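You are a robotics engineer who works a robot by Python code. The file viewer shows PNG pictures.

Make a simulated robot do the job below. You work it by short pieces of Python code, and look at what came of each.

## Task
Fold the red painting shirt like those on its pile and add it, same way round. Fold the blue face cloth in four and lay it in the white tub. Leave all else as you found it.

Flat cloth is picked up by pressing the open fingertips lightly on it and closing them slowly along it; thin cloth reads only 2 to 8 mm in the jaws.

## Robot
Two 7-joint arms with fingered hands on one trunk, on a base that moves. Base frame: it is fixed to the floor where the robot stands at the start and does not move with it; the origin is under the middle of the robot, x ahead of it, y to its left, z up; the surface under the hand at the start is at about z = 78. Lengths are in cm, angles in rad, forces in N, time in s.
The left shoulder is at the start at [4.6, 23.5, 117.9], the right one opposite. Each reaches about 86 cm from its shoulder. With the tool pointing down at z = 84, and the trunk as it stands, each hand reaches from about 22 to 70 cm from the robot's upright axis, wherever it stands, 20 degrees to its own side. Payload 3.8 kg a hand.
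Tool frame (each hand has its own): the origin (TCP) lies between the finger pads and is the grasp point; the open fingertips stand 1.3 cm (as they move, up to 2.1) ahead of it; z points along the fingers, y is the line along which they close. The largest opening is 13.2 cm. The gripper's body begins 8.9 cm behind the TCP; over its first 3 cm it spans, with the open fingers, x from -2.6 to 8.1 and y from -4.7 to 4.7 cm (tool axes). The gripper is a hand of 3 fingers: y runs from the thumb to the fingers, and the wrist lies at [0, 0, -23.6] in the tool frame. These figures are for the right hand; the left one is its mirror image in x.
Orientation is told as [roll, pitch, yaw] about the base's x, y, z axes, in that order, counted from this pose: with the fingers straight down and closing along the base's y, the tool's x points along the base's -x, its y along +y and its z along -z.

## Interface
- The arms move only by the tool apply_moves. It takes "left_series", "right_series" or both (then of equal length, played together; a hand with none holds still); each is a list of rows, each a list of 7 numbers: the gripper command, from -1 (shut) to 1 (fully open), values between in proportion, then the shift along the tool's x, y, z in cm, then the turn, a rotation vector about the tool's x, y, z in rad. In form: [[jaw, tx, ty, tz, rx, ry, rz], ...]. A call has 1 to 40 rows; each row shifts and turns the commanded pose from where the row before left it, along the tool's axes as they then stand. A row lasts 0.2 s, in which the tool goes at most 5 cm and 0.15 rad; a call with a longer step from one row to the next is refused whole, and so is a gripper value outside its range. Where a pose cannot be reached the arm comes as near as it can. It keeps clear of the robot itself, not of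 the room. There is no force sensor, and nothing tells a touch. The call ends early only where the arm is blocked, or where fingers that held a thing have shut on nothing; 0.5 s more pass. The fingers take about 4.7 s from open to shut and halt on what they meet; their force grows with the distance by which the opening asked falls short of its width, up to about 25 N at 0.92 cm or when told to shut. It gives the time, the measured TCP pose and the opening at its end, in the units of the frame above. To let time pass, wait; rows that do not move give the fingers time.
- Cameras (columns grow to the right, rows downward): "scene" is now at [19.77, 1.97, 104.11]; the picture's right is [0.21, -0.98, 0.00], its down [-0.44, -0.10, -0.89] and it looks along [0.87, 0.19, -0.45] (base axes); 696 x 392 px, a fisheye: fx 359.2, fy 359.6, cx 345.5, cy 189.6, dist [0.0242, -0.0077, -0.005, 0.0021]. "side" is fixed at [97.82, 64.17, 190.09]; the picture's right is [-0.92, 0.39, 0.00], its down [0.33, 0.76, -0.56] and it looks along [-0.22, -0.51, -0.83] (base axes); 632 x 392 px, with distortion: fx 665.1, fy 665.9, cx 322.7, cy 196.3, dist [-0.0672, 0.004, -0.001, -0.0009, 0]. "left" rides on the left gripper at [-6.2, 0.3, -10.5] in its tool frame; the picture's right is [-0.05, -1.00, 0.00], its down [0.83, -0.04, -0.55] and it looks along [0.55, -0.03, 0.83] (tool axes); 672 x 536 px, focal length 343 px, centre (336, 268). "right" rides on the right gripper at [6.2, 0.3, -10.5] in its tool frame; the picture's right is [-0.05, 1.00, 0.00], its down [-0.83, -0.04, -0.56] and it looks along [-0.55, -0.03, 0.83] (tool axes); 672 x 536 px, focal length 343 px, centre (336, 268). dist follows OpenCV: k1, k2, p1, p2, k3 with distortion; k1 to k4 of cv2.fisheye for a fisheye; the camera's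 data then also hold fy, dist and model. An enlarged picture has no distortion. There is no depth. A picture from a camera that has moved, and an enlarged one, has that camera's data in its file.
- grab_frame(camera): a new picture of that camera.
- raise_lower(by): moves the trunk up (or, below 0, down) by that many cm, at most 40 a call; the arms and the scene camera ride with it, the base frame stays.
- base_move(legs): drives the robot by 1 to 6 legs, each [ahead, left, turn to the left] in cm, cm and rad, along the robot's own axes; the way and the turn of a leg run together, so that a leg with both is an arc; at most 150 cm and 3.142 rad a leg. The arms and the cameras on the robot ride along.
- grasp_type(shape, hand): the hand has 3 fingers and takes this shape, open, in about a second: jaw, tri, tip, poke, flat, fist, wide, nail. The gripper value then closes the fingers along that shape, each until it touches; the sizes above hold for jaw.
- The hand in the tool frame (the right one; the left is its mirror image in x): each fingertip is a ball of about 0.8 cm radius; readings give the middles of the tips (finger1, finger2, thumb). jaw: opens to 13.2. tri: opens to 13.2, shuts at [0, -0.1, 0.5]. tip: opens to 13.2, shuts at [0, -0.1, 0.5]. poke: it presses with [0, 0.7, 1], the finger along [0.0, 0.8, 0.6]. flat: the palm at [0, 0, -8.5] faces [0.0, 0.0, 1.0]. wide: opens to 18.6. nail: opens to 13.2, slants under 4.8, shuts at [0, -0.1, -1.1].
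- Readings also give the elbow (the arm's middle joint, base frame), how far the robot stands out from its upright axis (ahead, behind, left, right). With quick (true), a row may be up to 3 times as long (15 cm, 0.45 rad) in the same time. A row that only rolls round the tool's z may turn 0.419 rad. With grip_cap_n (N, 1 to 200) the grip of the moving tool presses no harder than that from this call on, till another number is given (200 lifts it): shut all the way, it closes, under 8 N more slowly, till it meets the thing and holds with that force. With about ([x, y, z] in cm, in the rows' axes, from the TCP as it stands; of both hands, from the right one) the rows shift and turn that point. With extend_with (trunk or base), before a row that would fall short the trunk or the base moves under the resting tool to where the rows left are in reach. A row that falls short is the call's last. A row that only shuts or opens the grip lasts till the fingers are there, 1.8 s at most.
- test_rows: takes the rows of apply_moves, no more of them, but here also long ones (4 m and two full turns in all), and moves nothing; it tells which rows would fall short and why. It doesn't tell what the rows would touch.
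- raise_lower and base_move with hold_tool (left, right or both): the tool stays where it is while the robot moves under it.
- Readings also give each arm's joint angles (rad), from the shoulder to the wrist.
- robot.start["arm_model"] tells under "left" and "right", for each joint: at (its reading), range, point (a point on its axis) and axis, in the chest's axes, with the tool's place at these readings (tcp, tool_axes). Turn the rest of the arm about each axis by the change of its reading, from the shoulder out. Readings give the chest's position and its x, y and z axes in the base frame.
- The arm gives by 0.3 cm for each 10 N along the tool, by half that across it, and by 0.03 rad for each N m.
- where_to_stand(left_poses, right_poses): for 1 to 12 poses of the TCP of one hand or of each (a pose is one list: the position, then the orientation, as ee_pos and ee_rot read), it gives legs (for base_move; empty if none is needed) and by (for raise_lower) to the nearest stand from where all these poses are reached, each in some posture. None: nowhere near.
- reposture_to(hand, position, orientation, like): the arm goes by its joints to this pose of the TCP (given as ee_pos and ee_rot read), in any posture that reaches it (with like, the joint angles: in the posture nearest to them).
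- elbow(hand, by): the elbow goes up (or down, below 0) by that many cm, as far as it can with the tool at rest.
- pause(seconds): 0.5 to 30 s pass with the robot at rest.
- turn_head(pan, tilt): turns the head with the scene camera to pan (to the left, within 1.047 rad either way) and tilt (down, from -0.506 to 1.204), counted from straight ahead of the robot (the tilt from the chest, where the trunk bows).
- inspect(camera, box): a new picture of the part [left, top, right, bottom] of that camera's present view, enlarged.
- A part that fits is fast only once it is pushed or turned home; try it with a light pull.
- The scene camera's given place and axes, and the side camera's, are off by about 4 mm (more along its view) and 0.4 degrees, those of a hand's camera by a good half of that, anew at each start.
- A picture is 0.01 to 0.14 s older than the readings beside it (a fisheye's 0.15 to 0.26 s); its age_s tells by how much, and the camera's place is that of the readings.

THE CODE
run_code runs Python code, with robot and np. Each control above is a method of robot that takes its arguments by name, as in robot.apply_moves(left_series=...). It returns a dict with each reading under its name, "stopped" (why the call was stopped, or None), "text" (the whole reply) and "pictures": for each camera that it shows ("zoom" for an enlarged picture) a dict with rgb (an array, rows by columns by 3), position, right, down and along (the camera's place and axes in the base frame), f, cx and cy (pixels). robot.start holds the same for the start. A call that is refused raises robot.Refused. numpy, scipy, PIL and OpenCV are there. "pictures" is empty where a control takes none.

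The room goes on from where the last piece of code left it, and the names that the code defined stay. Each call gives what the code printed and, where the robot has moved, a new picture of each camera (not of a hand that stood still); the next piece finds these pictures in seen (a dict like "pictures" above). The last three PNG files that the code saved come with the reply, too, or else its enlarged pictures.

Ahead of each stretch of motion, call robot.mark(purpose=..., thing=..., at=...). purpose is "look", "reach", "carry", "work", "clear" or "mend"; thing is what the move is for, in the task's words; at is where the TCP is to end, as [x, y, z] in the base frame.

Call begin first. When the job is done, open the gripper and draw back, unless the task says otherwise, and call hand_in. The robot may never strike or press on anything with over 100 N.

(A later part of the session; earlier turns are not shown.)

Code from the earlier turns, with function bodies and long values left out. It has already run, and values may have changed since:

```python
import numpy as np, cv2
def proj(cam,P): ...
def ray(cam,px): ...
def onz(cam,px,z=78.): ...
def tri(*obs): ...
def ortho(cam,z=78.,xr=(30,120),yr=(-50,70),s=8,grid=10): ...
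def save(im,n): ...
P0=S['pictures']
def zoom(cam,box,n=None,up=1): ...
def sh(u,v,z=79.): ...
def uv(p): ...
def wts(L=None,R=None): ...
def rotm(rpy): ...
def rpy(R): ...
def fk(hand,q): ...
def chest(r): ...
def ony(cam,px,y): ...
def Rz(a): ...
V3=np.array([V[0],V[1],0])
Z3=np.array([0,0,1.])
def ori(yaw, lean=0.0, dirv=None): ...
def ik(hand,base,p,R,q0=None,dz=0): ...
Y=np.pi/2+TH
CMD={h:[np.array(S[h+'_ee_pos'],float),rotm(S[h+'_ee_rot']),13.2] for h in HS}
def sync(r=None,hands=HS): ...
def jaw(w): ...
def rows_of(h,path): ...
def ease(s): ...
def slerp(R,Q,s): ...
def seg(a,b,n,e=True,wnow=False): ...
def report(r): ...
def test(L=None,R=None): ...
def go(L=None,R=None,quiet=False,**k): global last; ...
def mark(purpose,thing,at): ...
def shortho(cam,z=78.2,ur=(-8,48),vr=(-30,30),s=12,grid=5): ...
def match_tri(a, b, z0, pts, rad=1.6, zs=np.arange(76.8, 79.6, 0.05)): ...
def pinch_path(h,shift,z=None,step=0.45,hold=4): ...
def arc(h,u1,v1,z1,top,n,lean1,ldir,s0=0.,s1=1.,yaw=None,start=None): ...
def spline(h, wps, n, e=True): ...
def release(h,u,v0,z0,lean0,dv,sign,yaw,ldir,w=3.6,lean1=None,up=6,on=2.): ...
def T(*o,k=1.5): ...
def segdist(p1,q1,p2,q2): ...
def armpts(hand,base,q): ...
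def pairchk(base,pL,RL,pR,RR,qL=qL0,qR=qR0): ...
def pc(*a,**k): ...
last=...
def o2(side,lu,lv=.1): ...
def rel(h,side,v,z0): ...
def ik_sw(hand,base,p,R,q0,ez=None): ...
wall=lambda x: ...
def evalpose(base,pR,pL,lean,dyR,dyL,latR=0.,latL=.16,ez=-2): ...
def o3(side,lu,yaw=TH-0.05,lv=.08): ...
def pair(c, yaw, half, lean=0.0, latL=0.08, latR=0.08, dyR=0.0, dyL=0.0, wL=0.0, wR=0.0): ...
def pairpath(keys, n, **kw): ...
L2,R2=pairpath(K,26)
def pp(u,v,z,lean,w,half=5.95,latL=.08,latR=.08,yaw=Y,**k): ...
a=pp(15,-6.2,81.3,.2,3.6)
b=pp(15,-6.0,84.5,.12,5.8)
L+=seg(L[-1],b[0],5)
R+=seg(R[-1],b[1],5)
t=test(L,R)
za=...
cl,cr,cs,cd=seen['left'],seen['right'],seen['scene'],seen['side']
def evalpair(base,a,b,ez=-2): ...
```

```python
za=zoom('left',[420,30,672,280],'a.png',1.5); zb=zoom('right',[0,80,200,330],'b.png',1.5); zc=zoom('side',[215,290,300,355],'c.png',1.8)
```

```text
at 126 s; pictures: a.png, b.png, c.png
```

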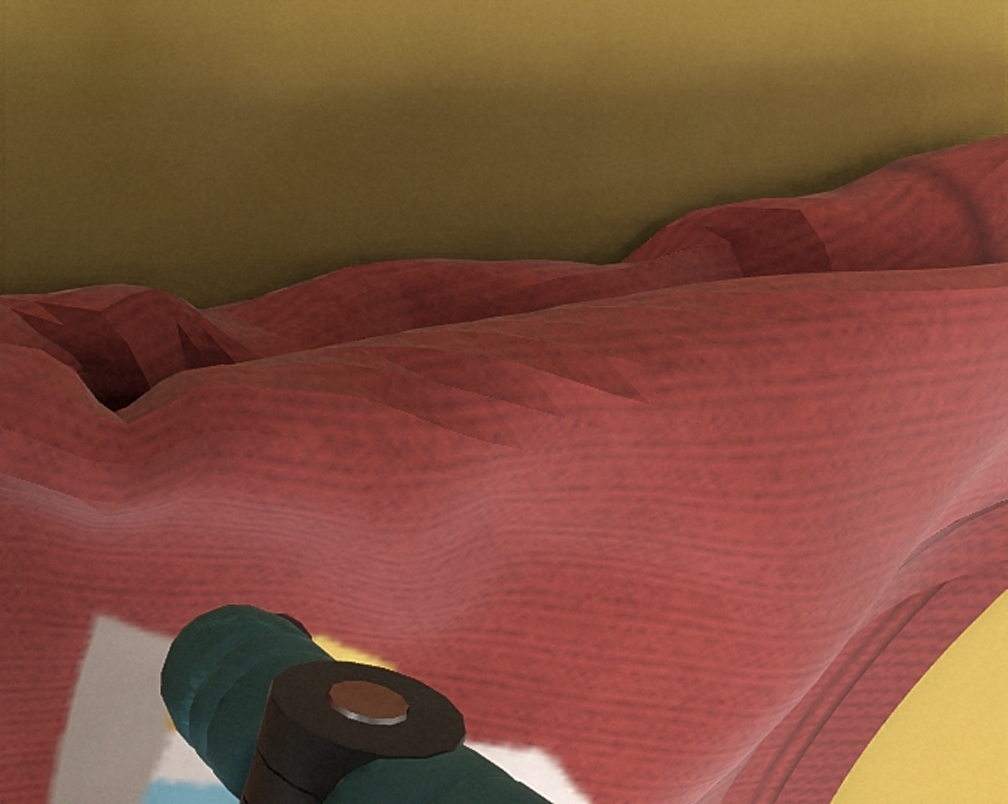

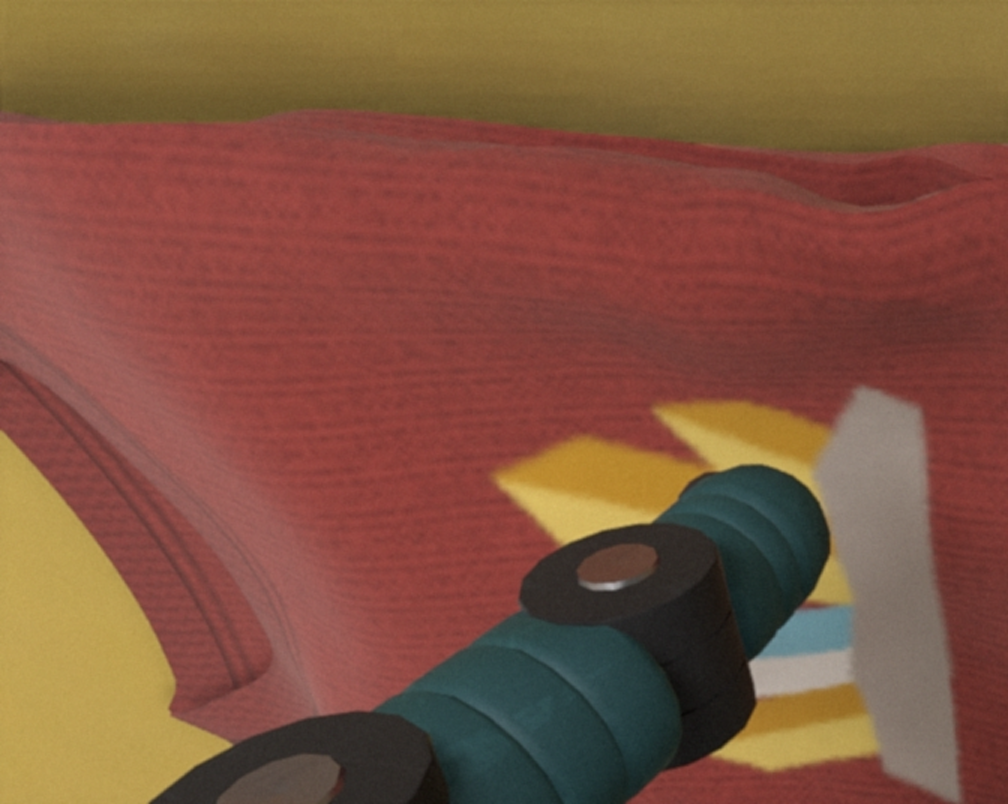

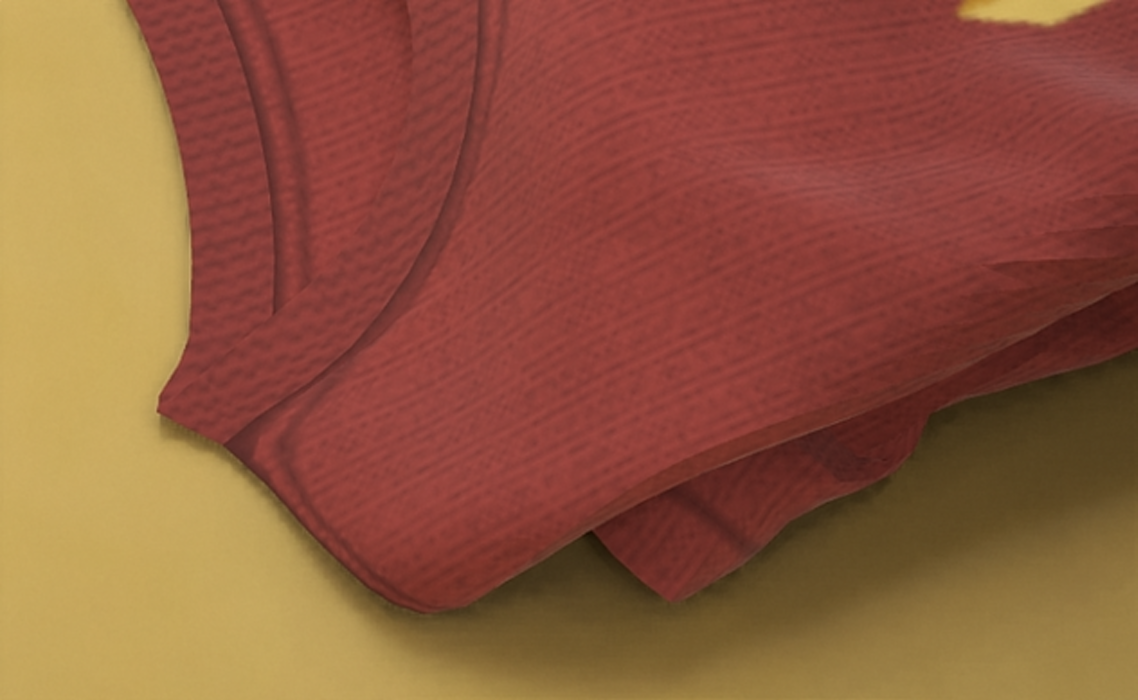

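```python
def pq(vL,vR,z,lean,w,u=15.05,half=5.85):
    a,b=pp(u,0,z,lean,w,half=half); return (a[0]+V3*vL+[0,0,.08],a[1],w),(b[0]+V3*vR,b[1],w)
a=pq(-4.0,-3.7,82,.15,6.8); b=pq(-4.0,-3.7,80.1,.15,6.8)
mark('reach','red painting shirt',b[0][0])
L=spline('left',[a[0],b[0]],8); R=spline('right',[a[1],b[1]],8)
go(L,R)
```

```text
t 128.3 stopped None base [36.18, 15.8, -0.093] chest [36.45, 15.49, 116.33] out [45.0, 28.0, 41.0, 44.0]
  left [74.89 17.3  80.32] err [0.04 0.03 0.14] rot err [ 0.5  0.3 -0.2] w 6.79 elbow [74.61, 45.89, 117.18] q [ 1.7   0.76 -1.76  2.06 -1.97  1.07  1.78] 
      tips [[-1.23, 4.21, 0.45], [1.2, 4.21, 0.51], [0.02, -4.25, 0.42]]
  right [74.1   5.56 80.16] err [-0.02 -0.03  0.06] rot err [ 0.2 -0.1  0.2] w 6.75 elbow [64.81, -25.11, 107.9] q [ 1.33  0.79 -1.35  2.06  1.06 -1.38 -1.56] 
      tips [[1.16, 4.24, 0.58], [-1.21, 4.24, 0.54], [-0.06, -4.29, 0.37]]
at 128 s; pictures: scene, right, left, side
```

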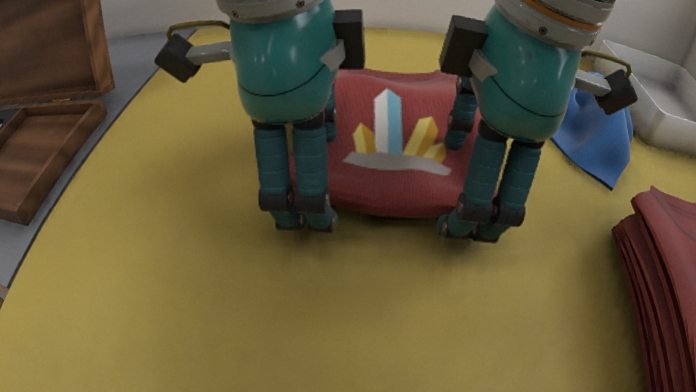

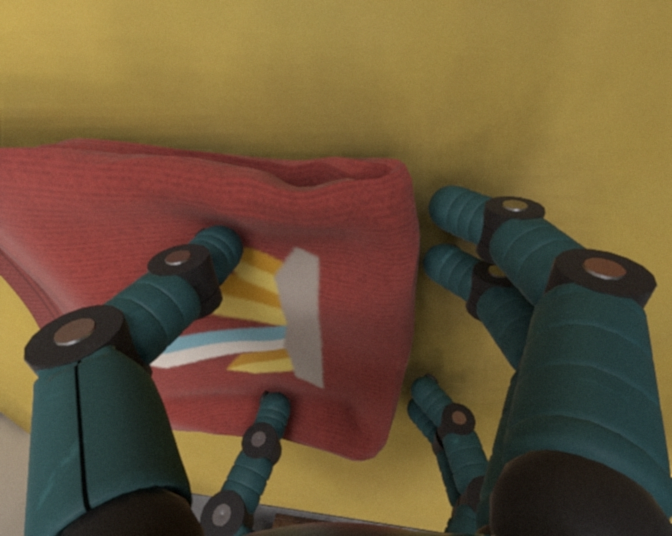

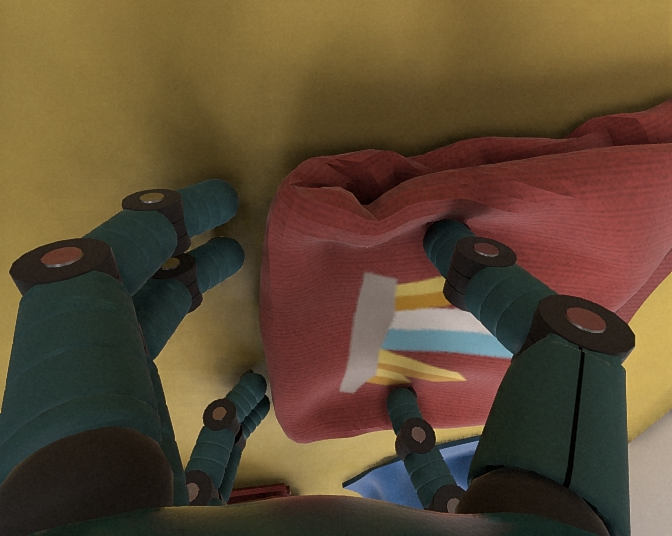

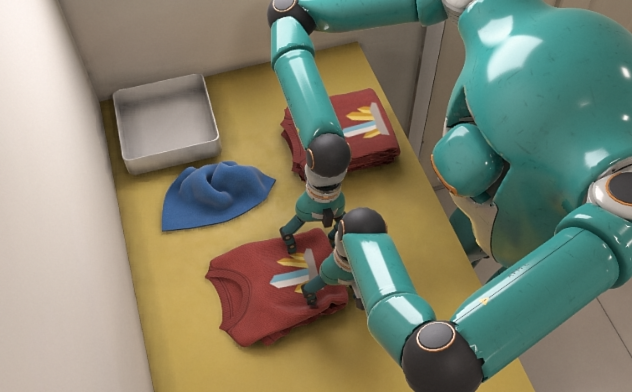

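```python
L=[];R=[];n=15
for i in range(1,n+1):
    s=i/n; w=6.8*(1-s); hw=max(w,1.2)/2+.85; lean=.15*(1-ease(np.clip((s-.2)/.55,0,1)))
    dv=(4.25-hw)*0.95; z=80.08+4.25*np.sin(.15)-hw*np.sin(lean)-.12*s
    a,b=pq(-4.0+dv,-3.7+dv,z,lean,w); L.append(a); R.append(b)
mark('work','red painting shirt',L[-1][0])
go(L+[L[-1]]*3,R+[R[-1]]*3)
za=zoom('right',[240,120,440,300],'a.png',1.2); zb=zoom('left',[240,110,440,290],'b.png',1.2)
save(shortho(robot.grab_frame(camera='side')['pictures']['side'],z=79.5,ur=(-5,35),vr=(-15,30),s=20),'c.png')
```

```text
t 132.5 stopped None base [36.18, 15.8, -0.093] chest [36.45, 15.49, 116.3] out [47.0, 28.0, 40.0, 42.0]
  left [77.53 17.08 80.82] err [0.03 0.04 0.14] rot err [ 0.2  0.1 -0.1] w 1.36 elbow [74.7, 45.61, 117.49] q [ 1.71  0.76 -1.72  1.86 -1.66  1.04  1.47] 
      tips [[-1.22, 1.12, 0.4], [1.15, 1.03, 0.38], [-0.02, -0.91, 0.08]]
  right [76.77  5.35 80.71] err [-0.   -0.01  0.11] rot err [-0.5 -0.3  0.2] w 1.36 elbow [65.81, -23.89, 109.0] q [ 1.39  0.76 -1.32  1.85  1.3  -1.36 -1.76] 
      tips [[1.2, 1.09, 0.31], [-1.18, 1.19, 0.4], [0.01, -0.82, 0.04]]
at 133 s; pictures: scene, right, left, side, a.png, b.png, c.png
```

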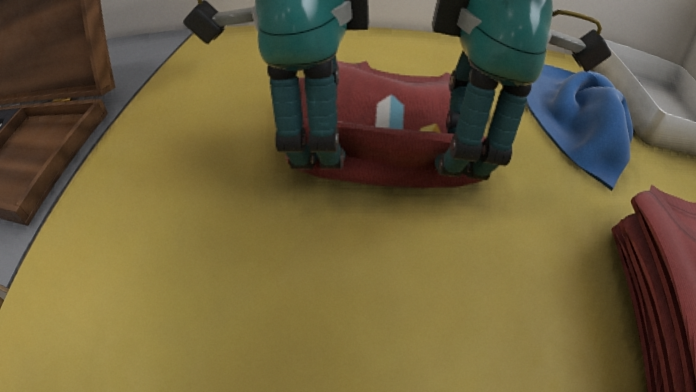

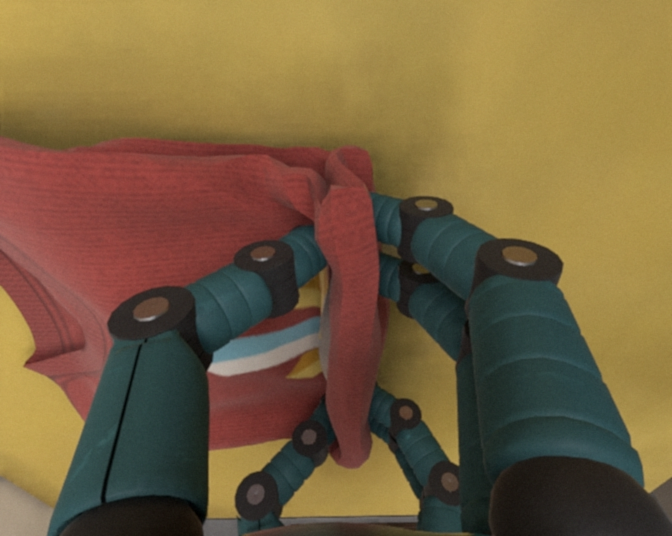

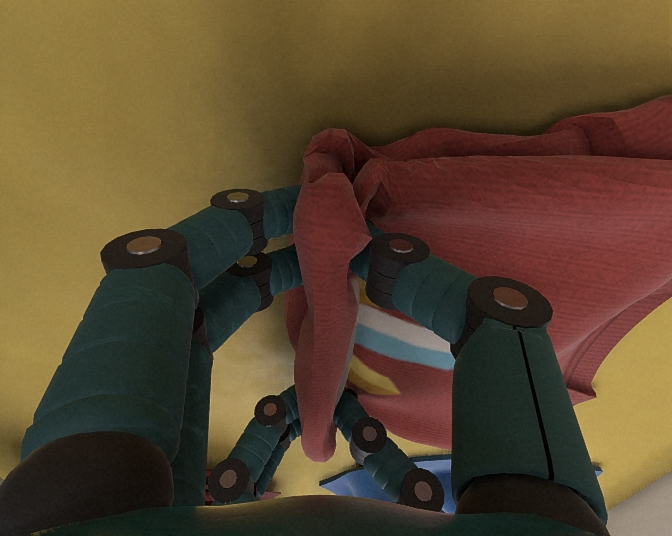

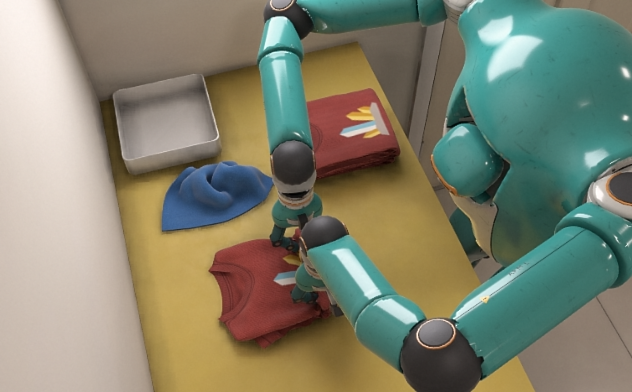

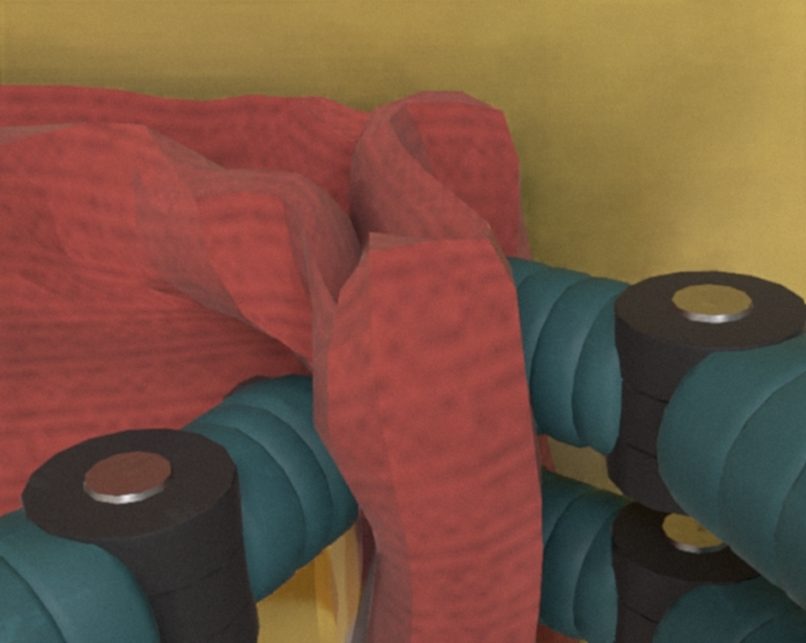

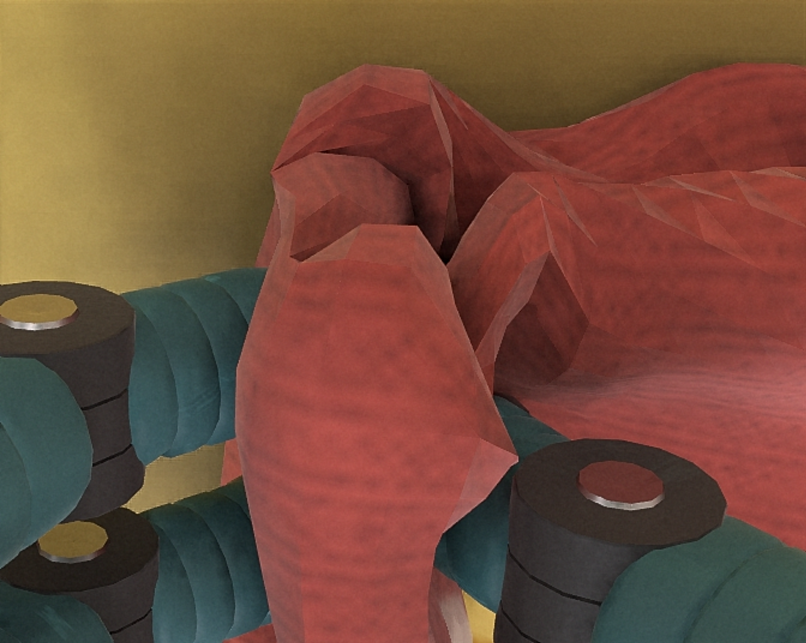

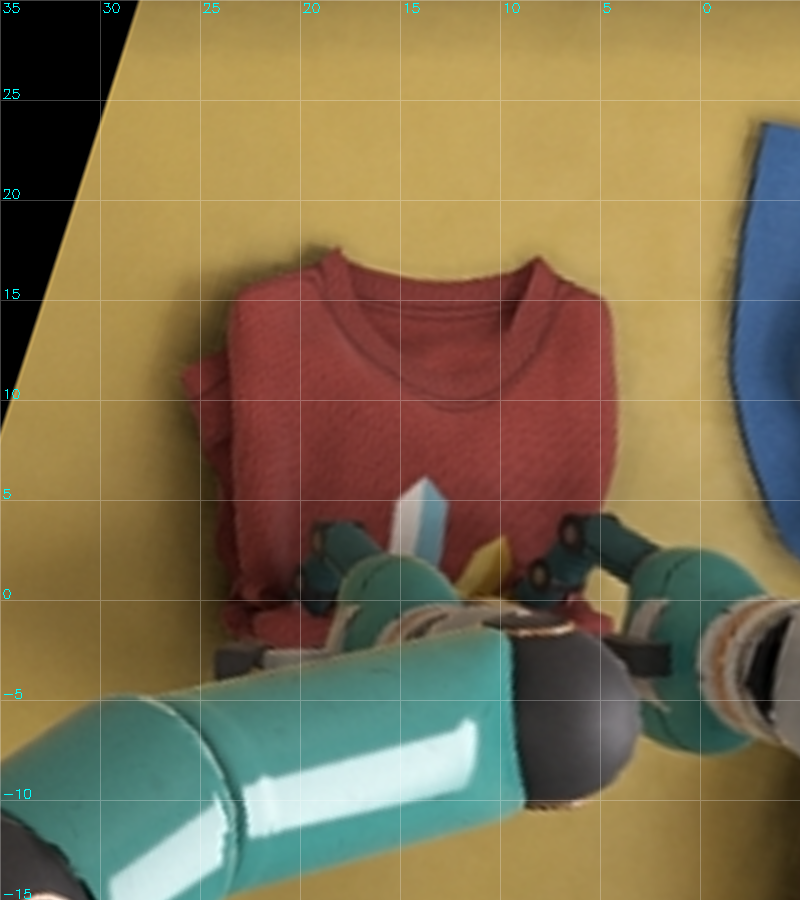

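```python
cc=(CMD['left'][0]+CMD['right'][0])/2; half=5.85
K=[[*cc,Y,half,0,.08,.08],[*sh(15,3.5,89),Y,half,.05,.08,.08],[*sh(15,10.5,99),Y+.05,half,.15,.08,.08],[*sh(15,12.5,107),Y+.2,half,.3,.1,.06]]
L,R=pairpath(K,22)
t=test(L,R)
if 'every row' in t['text']:
    mark('carry','red painting shirt',sh(-8,-23.5,86.6))
    go(L,R)
    cs=robot.grab_frame(camera='scene')['pictures']['scene']; save(cs['rgb'],'a.png')
    save(robot.grab_frame(camera='side')['pictures']['side']['rgb'],'b.png')
```

```text
every row is in reach
left fingertips at the last pose, as now bent (base frame): [[89.0, 16.7, 106.3], [89.4, 14.4, 106.5], [91.1, 15.8, 107.3]]
right fingertips at the last pose, as now bent (base frame): [[90.6, 2.9, 106.3], [90.2, 5.3, 106.4], [92.3, 4.3, 107.3]]
t 137.4 stopped None base [36.18, 15.8, -0.095] chest [36.47, 15.48, 116.3] out [61.0, 28.0, 39.0, 41.0]
  left [ 90.14  15.76 107.08] err [0.02 0.   0.08] rot err [-0.3  0.5 -0.5] w 1.17 elbow [72.01, 45.08, 131.1] q [ 2.12  0.86 -1.54  1.64 -1.44  1.33  1.44] 
      tips [[-1.21, 1.12, 0.43], [1.2, 0.99, 0.35], [0.06, -1.06, 0.27]]
  right [ 91.39   4.17 107.03] err [-0.03  0.04  0.03] rot err [ 0.   0.3 -0.4] w 1.29 elbow [67.8, -21.61, 122.6] q [ 1.8   0.81 -1.09  1.54  1.5  -1.57 -2.22] 
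      tips [[1.2, 1.09, 0.31], [-1.18, 1.19, 0.4], [-0.01, -0.93, 0.06]]
at 138 s; pictures: scene, right, left, side, a.png, b.png
```

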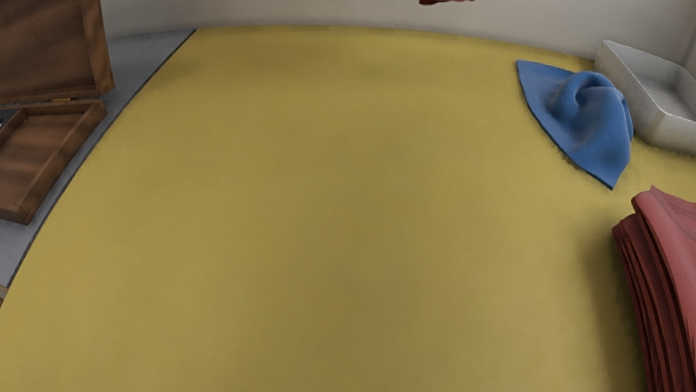

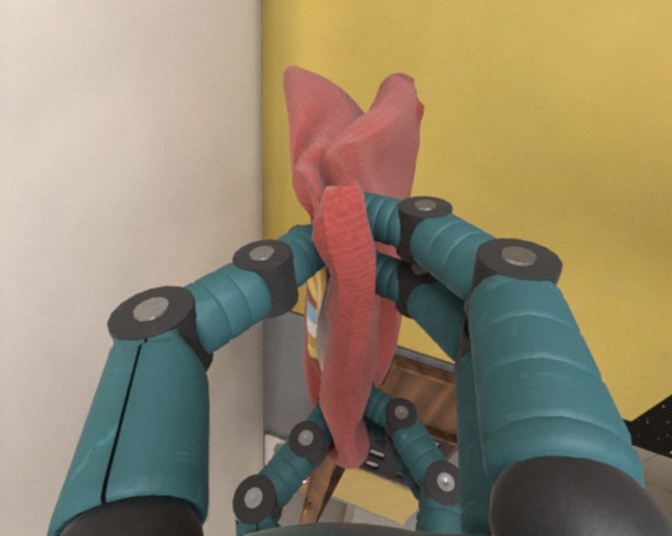

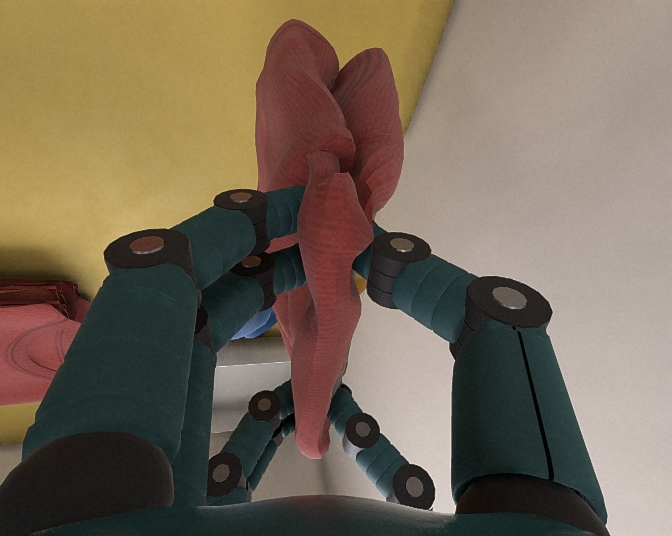

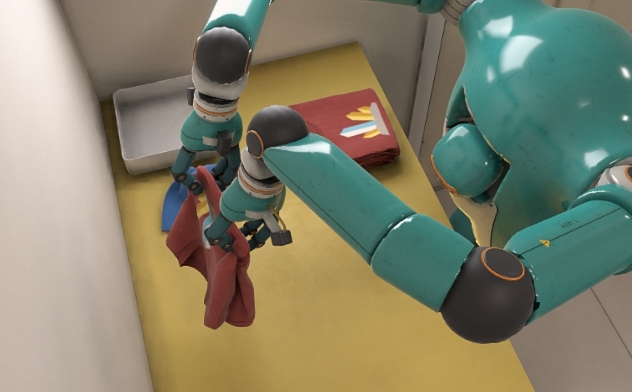

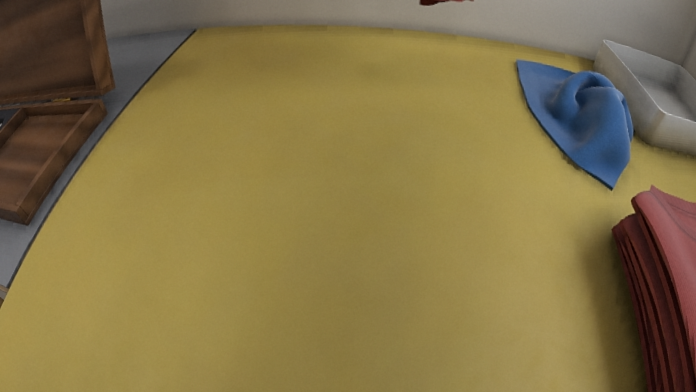

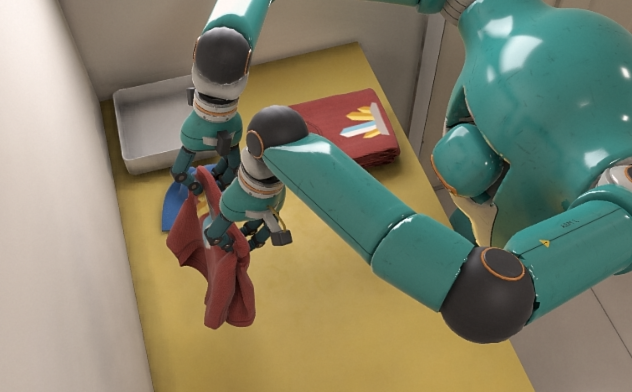

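```python
def arcleg(tgt):
    b=np.array(last['robot x, y, heading']); th=tgt[2]-b[2]; d=np.array(tgt[:2])-b[:2]
    a=-(b[2]+th/2); d=np.array([[np.cos(a),-np.sin(a)],[np.sin(a),np.cos(a)]])@d
    k=np.sinc(th/2/np.pi); return [float(d[0]/k),float(d[1]/k),float(th)]
def walk(legs,**k):
    global last
    last=robot.base_move(legs=legs,**k); print(legs,[l for l in last['text'].split('\n') if 'short' in l or 'bump' in l or 'stop' in l]); report(last); sync()
walk([arcleg((16.5,22.5,-.69))])
last=robot.turn_head(pan=0.0,tilt=0.4)
```

```text
[[-21.05541250271351, -1.357015921540103, -0.595]] []
t 140.7 stopped None base [16.6, 22.29, -0.705] chest [16.62, 22.14, 116.31] out [61.0, 28.0, 39.0, 41.0]
  left [ 60.89  -8.29 107.15] err [-29.23 -24.05   0.15] rot err [ -0.4  -0.2 -61. ] w 1.13 elbow [62.69, 26.19, 131.09] q [ 2.13  0.86 -1.54  1.65 -1.45  1.33  1.44] 
      tips [[-1.21, 1.12, 0.43], [1.2, 0.99, 0.35], [0.08, -0.9, 0.08]]
  right [ 55.29 -18.48 107.11] err [-36.13 -22.61   0.11] rot err [ -0.   -0.2 -60.8] w 1.29 elbow [21.09, -26.3, 122.59] q [ 1.8   0.81 -1.09  1.54  1.5  -1.57 -2.22] 
      tips [[1.2, 1.09, 0.31], [-1.18, 1.19, 0.4], [-0.01, -0.93, 0.06]]
at 142 s; pictures: scene, right, left, side
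```

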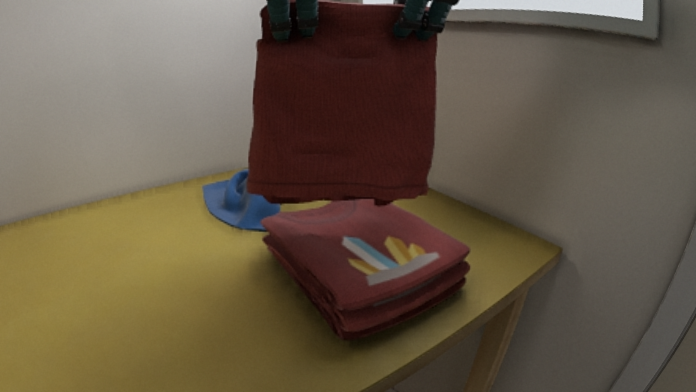

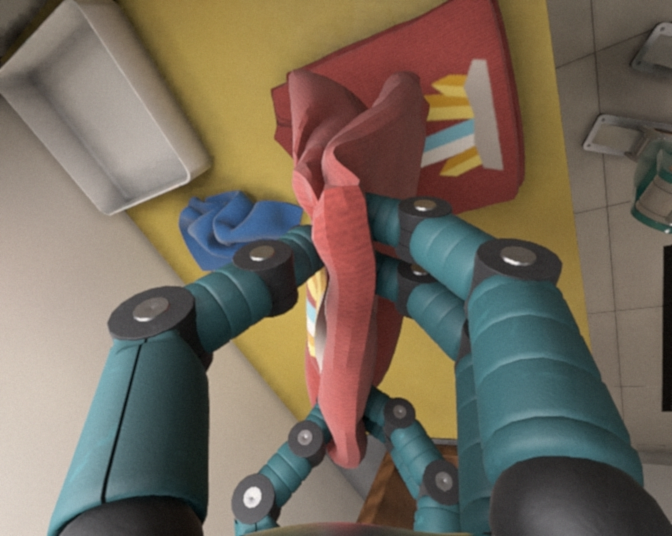

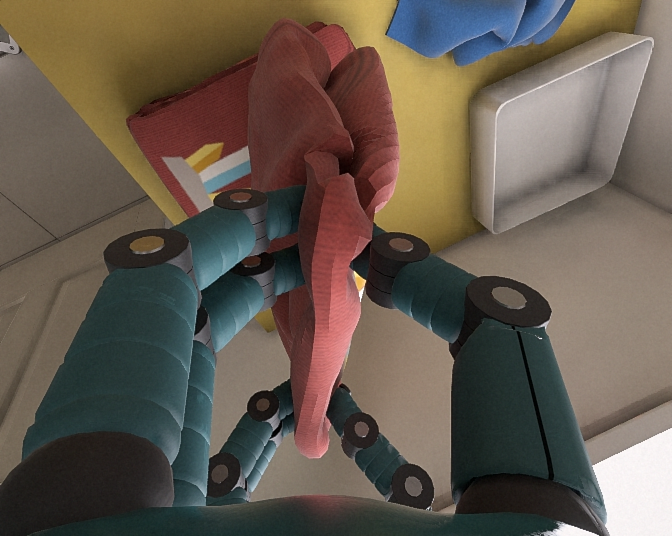

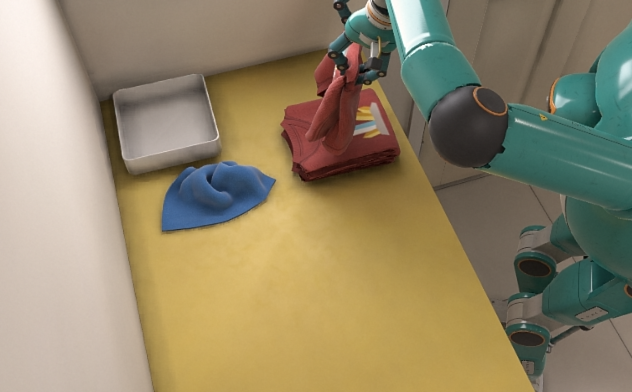

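```python
cl,cr,cs,cd=seen['left'],seen['right'],seen['scene'],seen['side']
cc=(CMD['left'][0]+CMD['right'][0])/2; d=CMD['left'][0]-CMD['right'][0]; yaw_now=np.arctan2(d[1],d[0])
ax=d/np.linalg.norm(d); fw=np.cross(ax,Z3)
def rel3(o):
    P,e=tri(*o); q=P-cc; return np.array([q@ax,q@fw,P[2]]),e
print(yaw_now,cc,fw)
print('hem L',rel3([(cs,(249,194)),(cl,(292,20)),(cd,(338,153))]),'hem R',rel3([(cs,(428,191)),(cr,(405,74))]))
print('sh L',rel3([(cl,(372,48)),(cd,(308,141))]))
K=[[*cc,yaw_now,5.85,.3,.1,.06],[*sh(-13.6,-1.0,104.6),Y,5.85,.72,.14,.02]]
L,R=pairpath(K,18)
# ease the right hand's yaw offset in
R=[(p,Rz(-.15*(i+1)/len(R))@Q,w) for i,(p,Q,w) in enumerate(R)]
t=test(L,R)
```

```text
1.0682922266302237 [ 58.09 -13.38 107.13] [ 0.88 -0.48  0.  ]
hem L (array([10.54,  1.97, 89.94]), [0.36, 0.57, 0.63]) hem R (array([-8.99,  0.25, 89.08]), [0.29, 0.29])
sh L (array([ 9.78,  7.3 , 92.26]), [0.69, 0.69])
every row is in reach
left fingertips at the last pose, as now bent (base frame): [[75.0, -10.5, 103.4], [74.7, -12.8, 103.8], [76.1, -11.6, 105.1]]
right fingertips at the last pose, as now bent (base frame): [[73.5, -24.2, 103.5], [74.0, -21.9, 103.5], [75.1, -23.4, 105.2]]
at 142 s; pictures: scene, side
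```

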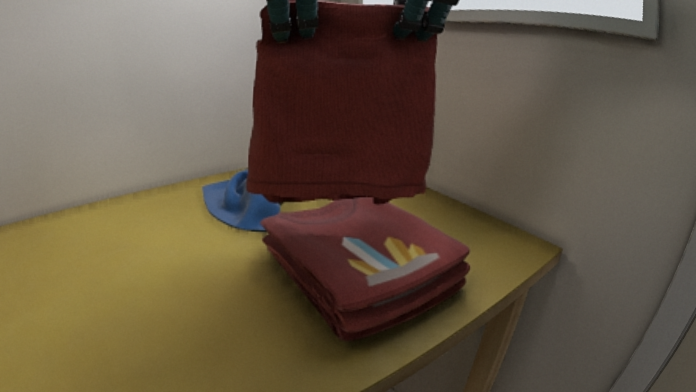

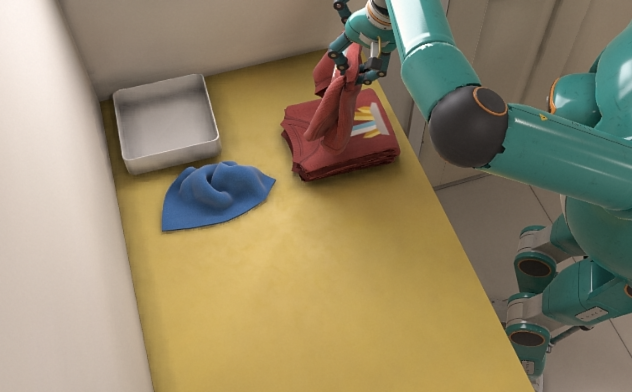

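```python
K=[[*cc,yaw_now,5.85,.3,.1,.06],[*sh(-13.0,-8,105.5),Y-.1,5.85,.52,.12,.03],[*sh(-13.7,-3.8,102.4),Y-.01,5.85,.62,.13,.03]]
L,R=pairpath(K,18)
R=[(p,Rz(-.1*(i+1)/len(R))@Q,w) for i,(p,Q,w) in enumerate(R)]
t=test(L,R)
if 'every row' in t['text']:
    go(L,R)
```

```text
every row is in reach
left fingertips at the last pose, as now bent (base frame): [[72.1, -10.3, 101.3], [71.9, -12.7, 101.6], [73.4, -11.5, 102.8]]
right fingertips at the last pose, as now bent (base frame): [[70.6, -24.1, 101.4], [71.0, -21.7, 101.4], [72.3, -23.2, 102.9]]
t 146.4 stopped None base [16.58, 22.3, -0.705] chest [16.65, 22.1, 116.31] out [74.0, 28.0, 36.0, 33.0]
  left [ 72.6  -11.48 102.37] err [ 0.02 -0.09 -0.03] rot err [ 0.3 -0.  -0.1] w 1.13 elbow [61.78, 21.7, 128.01] q [ 2.06  0.71 -1.72  1.43 -1.83  1.29  1.83] 
      tips [[-1.21, 1.12, 0.43], [1.2, 0.99, 0.35], [-0.05, -1.02, 0.23]]
  right [ 71.45 -23.03 102.39] err [ 0.01  0.   -0.01] rot err [ 0.4  0.6 -0.3] w 1.29 elbow [28.31, -20.99, 117.8] q [ 1.74  0.51 -1.09  0.96  1.3  -1.11 -2.81] 
      tips [[1.19, 1.02, 0.3], [-1.19, 1.13, 0.35], [-0.01, -0.99, 0.24]]
at 146 s; pictures: scene, right, left, side
```

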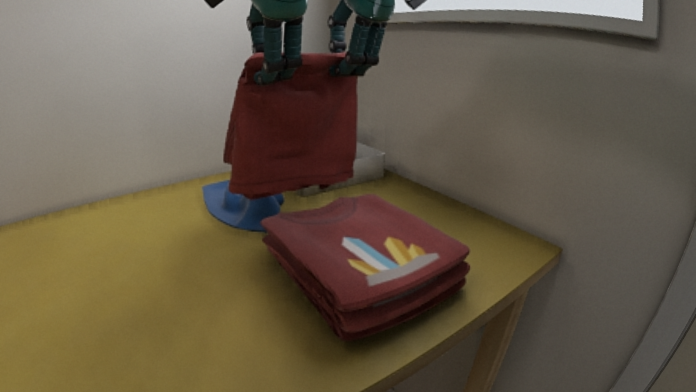

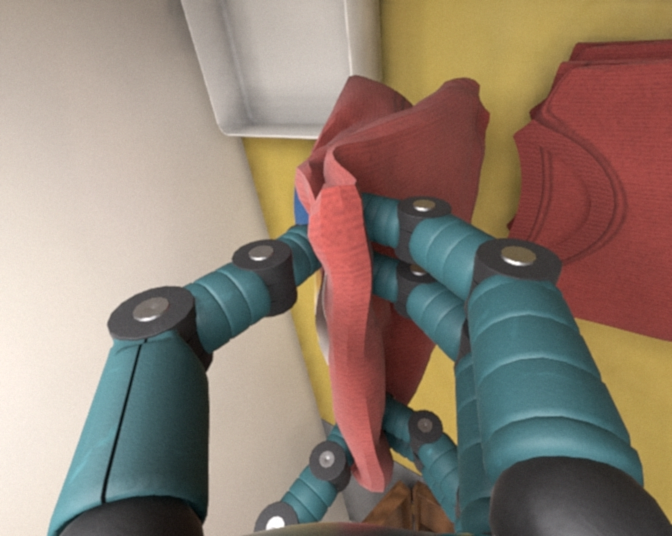

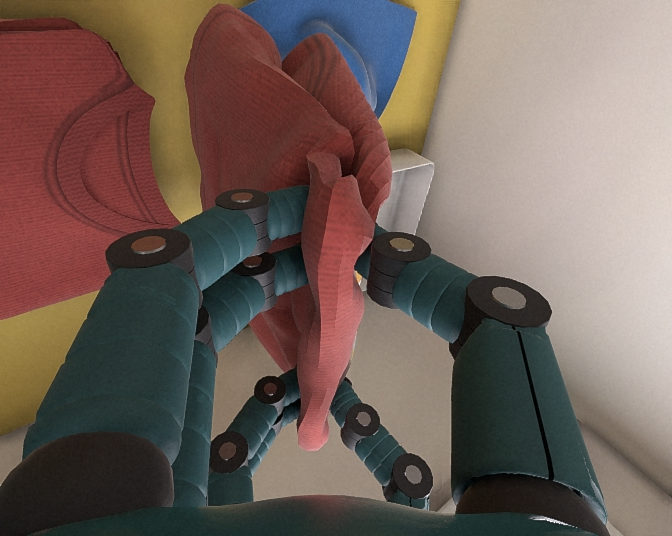

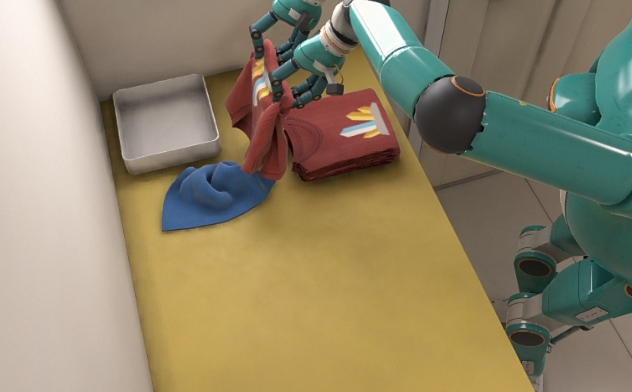

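```python
cl,cr,cs,cd=seen['left'],seen['right'],seen['scene'],seen['side']
print('hem L',T((cs,(231,190)),(cl,(222,5)),(cd,(272,180)),k=1),'hem R',T((cs,(354,178)),(cr,(462,78)),k=1))
print('sh L',T((cs,(225,161)),(cl,(322,35)),(cd,(246,175)),k=1))
print('pile collar',T((cl,(155,98)),(cs,(290,213)),(cd,(291,161)),k=1),T((cr,(514,137)),(cl,(180,222)),k=1))
print('pile sh R',T((cr,(561,63)),(cs,(374,195)),k=1),'fold R',T((cs,(470,249)),(cd,(372,89)),k=1),'fold L',T((cs,(340,306)),(cd,(396,147)),k=1))
```

```text
hem L (array([-3.35,  0.23, 85.42]), [0.37, 1.14, 0.93]) hem R (array([-23.07,  -2.19,  83.86]), [0.41, 0.41])
sh L (array([-4.32,  5.29, 88.14]), [0.44, 0.85, 0.53])
pile collar (array([-9.36, -4.76, 82.03]), [1.24, 0.99, 0.47]) (array([-18.31,  -5.2 ,  81.79]), [0.03, 0.03])
pile sh R (array([-23.04,  -7.68,  82.73]), [0.22, 0.22]) fold R (array([-22.42, -26.69,  82.81]), [0.08, 0.08]) fold L (array([ -5.14, -25.59,  83.07]), [0.5, 0.5])
at 146 s; pictures: none, as the robot has not moved
```

```python
K=[[*sh(-13.7,-3.8,102.4),Y-.01,5.85,.62,.13,.03],[*sh(-13.95,-7.3,100.3),Y-.01,5.85,.58,.13,.03],[*sh(-13.95,-15,93.7),Y-.01,5.85,.5,.13,.03],[*sh(-13.95,-18,91),Y-.01,5.85,.46,.13,.03]]
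L,R=pairpath(K,18)
R=[(p,Rz(-.1*(1-(i+1)/len(R)))@Q,w) for i,(p,Q,w) in enumerate(R)]
t=test(L,R)
if 'every row' in t['text']:
    go(L,R)
    print('wall gap',last['right_elbow'][1]-7.5-wall(last['right_elbow'][0]))
    za=zoom('side',[250,60,430,200],'a.png',1.6); zb=zoom('scene',[230,120,480,350],'b.png',1.4)
```

```text
every row is in reach
left fingertips at the last pose, as now bent (base frame): [[57.8, -9.3, 90.0], [57.6, -11.6, 90.3], [59.4, -10.6, 91.2]]
right fingertips at the last pose, as now bent (base frame): [[56.4, -23.2, 90.2], [56.6, -20.8, 90.2], [58.3, -22.2, 91.2]]
t 151.8 stopped None base [16.58, 22.3, -0.705] chest [16.62, 22.11, 116.34] out [64.0, 28.0, 32.0, 44.0]
  left [ 58.38 -10.45  90.93] err [-0.04 -0.06 -0.07] rot err [ 0.3 -0.1 -0. ] w 1.13 elbow [60.71, 18.02, 123.6] q [ 1.96  0.56 -1.73  1.67 -1.87  1.29  2.22] 
      tips [[-1.21, 1.12, 0.43], [1.2, 0.99, 0.35], [-0.05, -1.02, 0.23]]
  right [ 57.31 -22.03  90.92] err [ 0.04  0.01 -0.08] rot err [ 0.2 -0.1 -0.5] w 1.29 elbow [17.59, -28.21, 113.0] q [ 1.47  0.84 -1.16  1.56  1.27 -1.12 -2.68] 
      tips [[1.3, 1.06, 0.25], [-1.19, 1.13, 0.35], [-0.01, -0.99, 0.24]]
wall gap 5.549969999999995
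at 152 s; pictures: scene, right, left, side, a.png, b.png
```

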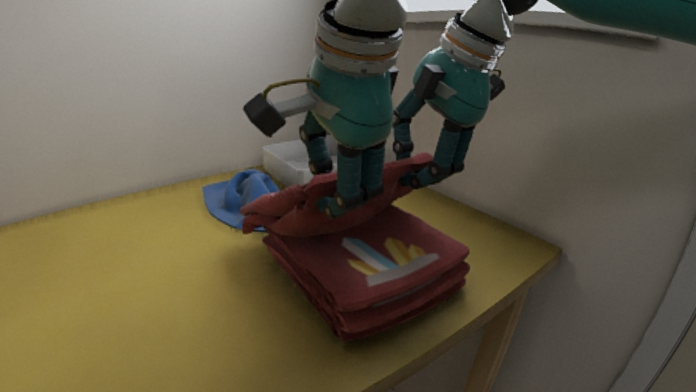

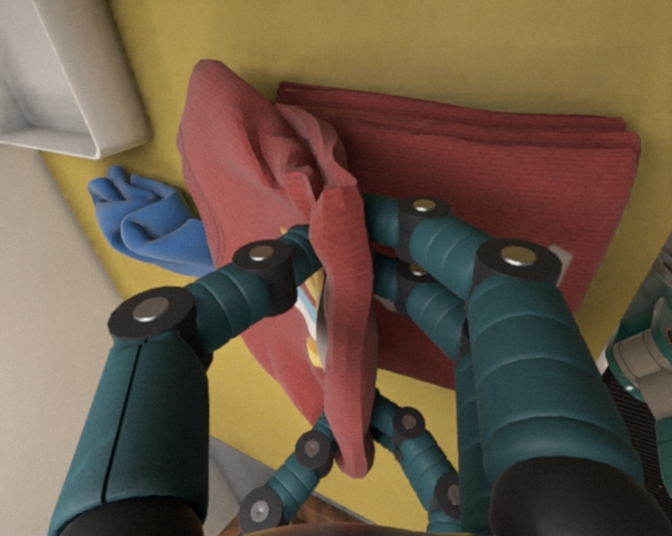

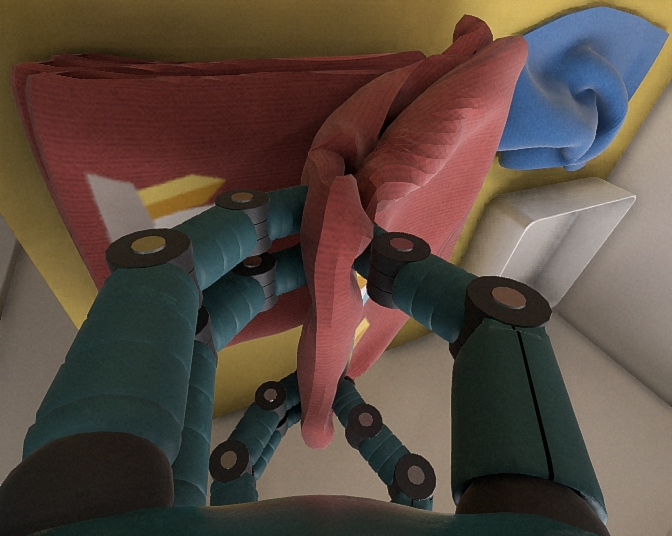

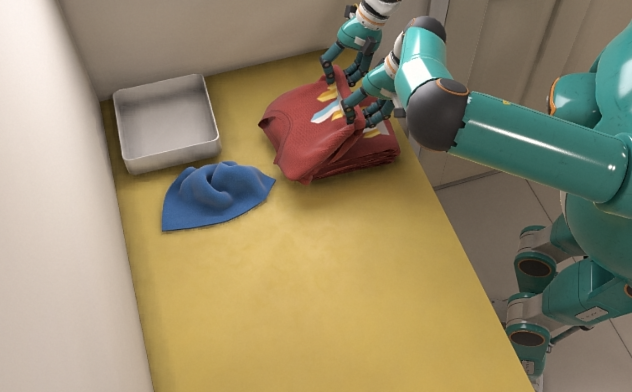

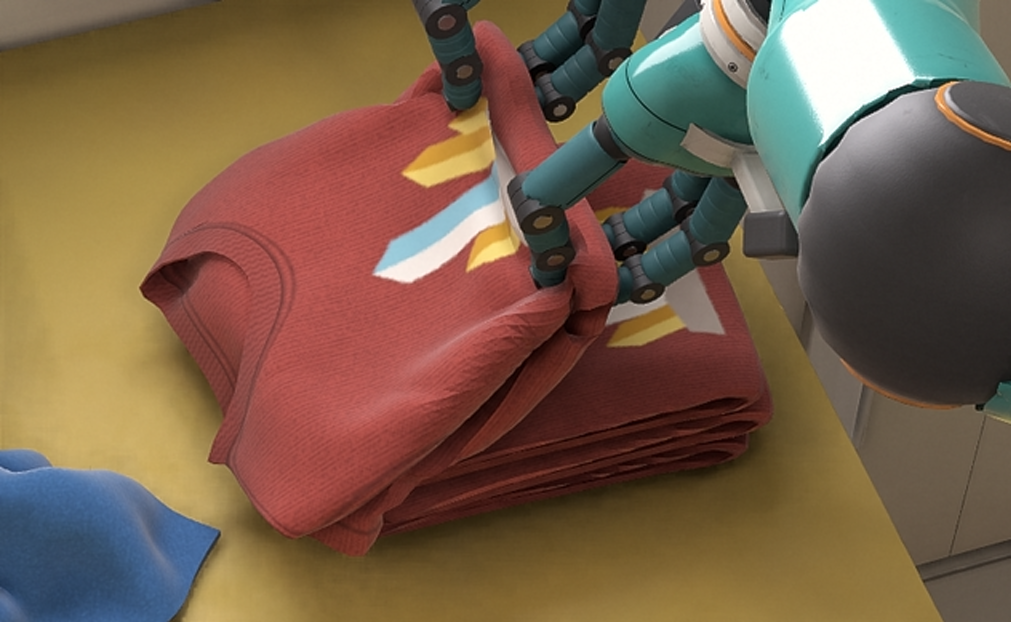

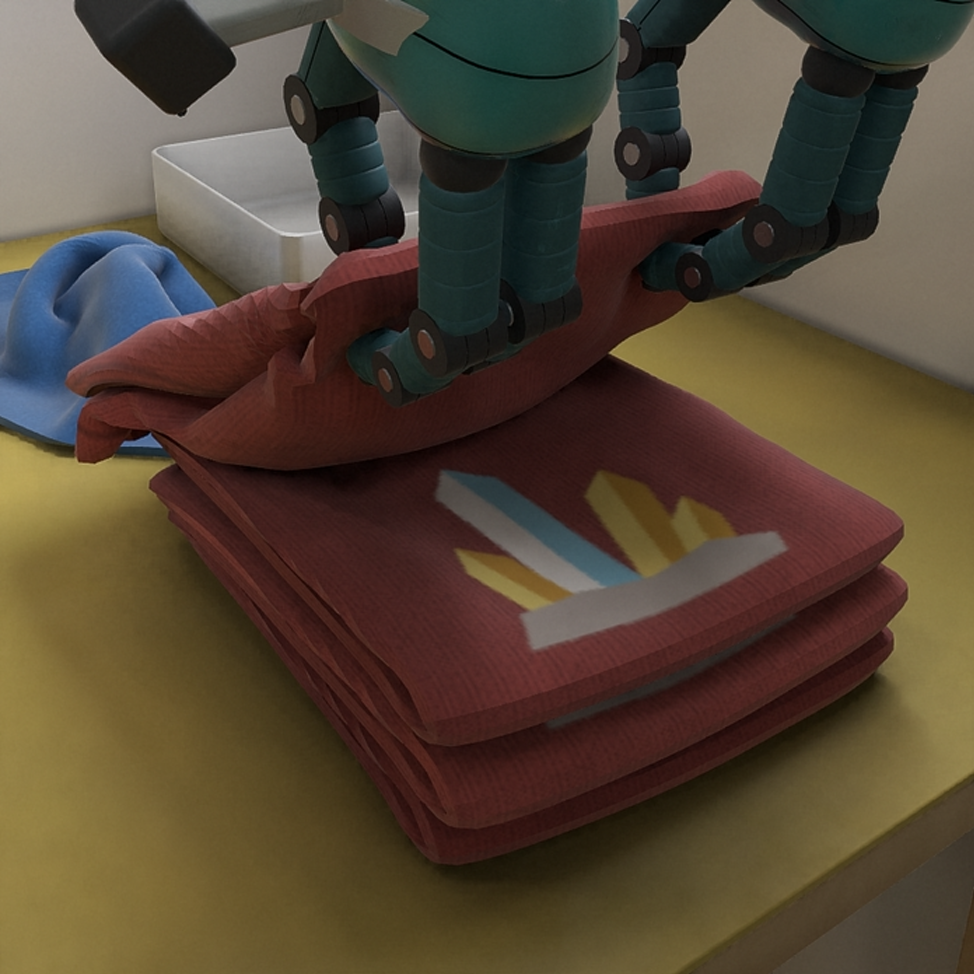

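```python
K=[[*sh(-13.95,-18,91),Y-.01,5.85,.46,.13,.03],[*sh(-14.1,-22.8,87.0),Y-.01,5.85,.42,.13,.03]]
L,R=pairpath(K,9)
t=test(L,R)
if 'every row' in t['text']:
    go(L,R)
    print('wall gap',last['right_elbow'][1]-7.5-wall(last['right_elbow'][0]))
    za=zoom('side',[250,60,430,200],'a.png',1.6); zb=zoom('scene',[230,120,480,350],'b.png',1.4)
    cd=robot.grab_frame(camera='side')['pictures']['side']
    save(np.hstack([shortho(P0['side'],z=83,ur=(-28,2),vr=(-32,4),s=20),shortho(cd,z=85,ur=(-28,2),vr=(-32,4),s=20)]),'c.png')
```

```text
every row is in reach
left fingertips at the last pose, as now bent (base frame): [[53.0, -9.0, 86.0], [52.7, -11.4, 86.3], [54.6, -10.3, 87.2]]
right fingertips at the last pose, as now bent (base frame): [[51.5, -22.9, 86.2], [51.8, -20.5, 86.2], [53.5, -21.9, 87.2]]
t 154.0 stopped None base [16.58, 22.3, -0.705] chest [16.62, 22.12, 116.33] out [60.0, 28.0, 31.0, 47.0]
  left [ 53.61 -10.2   86.96] err [-0.01 -0.08 -0.04] rot err [-0.  -0.2  0.1] w 1.09 elbow [59.4, 16.0, 121.4] q [ 1.92  0.47 -1.75  1.7  -1.91  1.28  2.34] 
      tips [[-1.21, 1.12, 0.43], [1.2, 0.99, 0.35], [-0.05, -1.02, 0.23]]
  right [ 52.47 -21.81  86.97] err [-0.01 -0.05 -0.03] rot err [ 0.2  0.1 -0.2] w 1.29 elbow [14.1, -29.32, 111.61] q [ 1.38  0.92 -1.19  1.7   1.23 -1.1  -2.63] 
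      tips [[1.3, 1.06, 0.25], [-1.19, 1.13, 0.35], [-0.01, -0.99, 0.24]]
wall gap 4.150299999999994
at 154 s; pictures: scene, right, left, side, a.png, b.png, c.png
```

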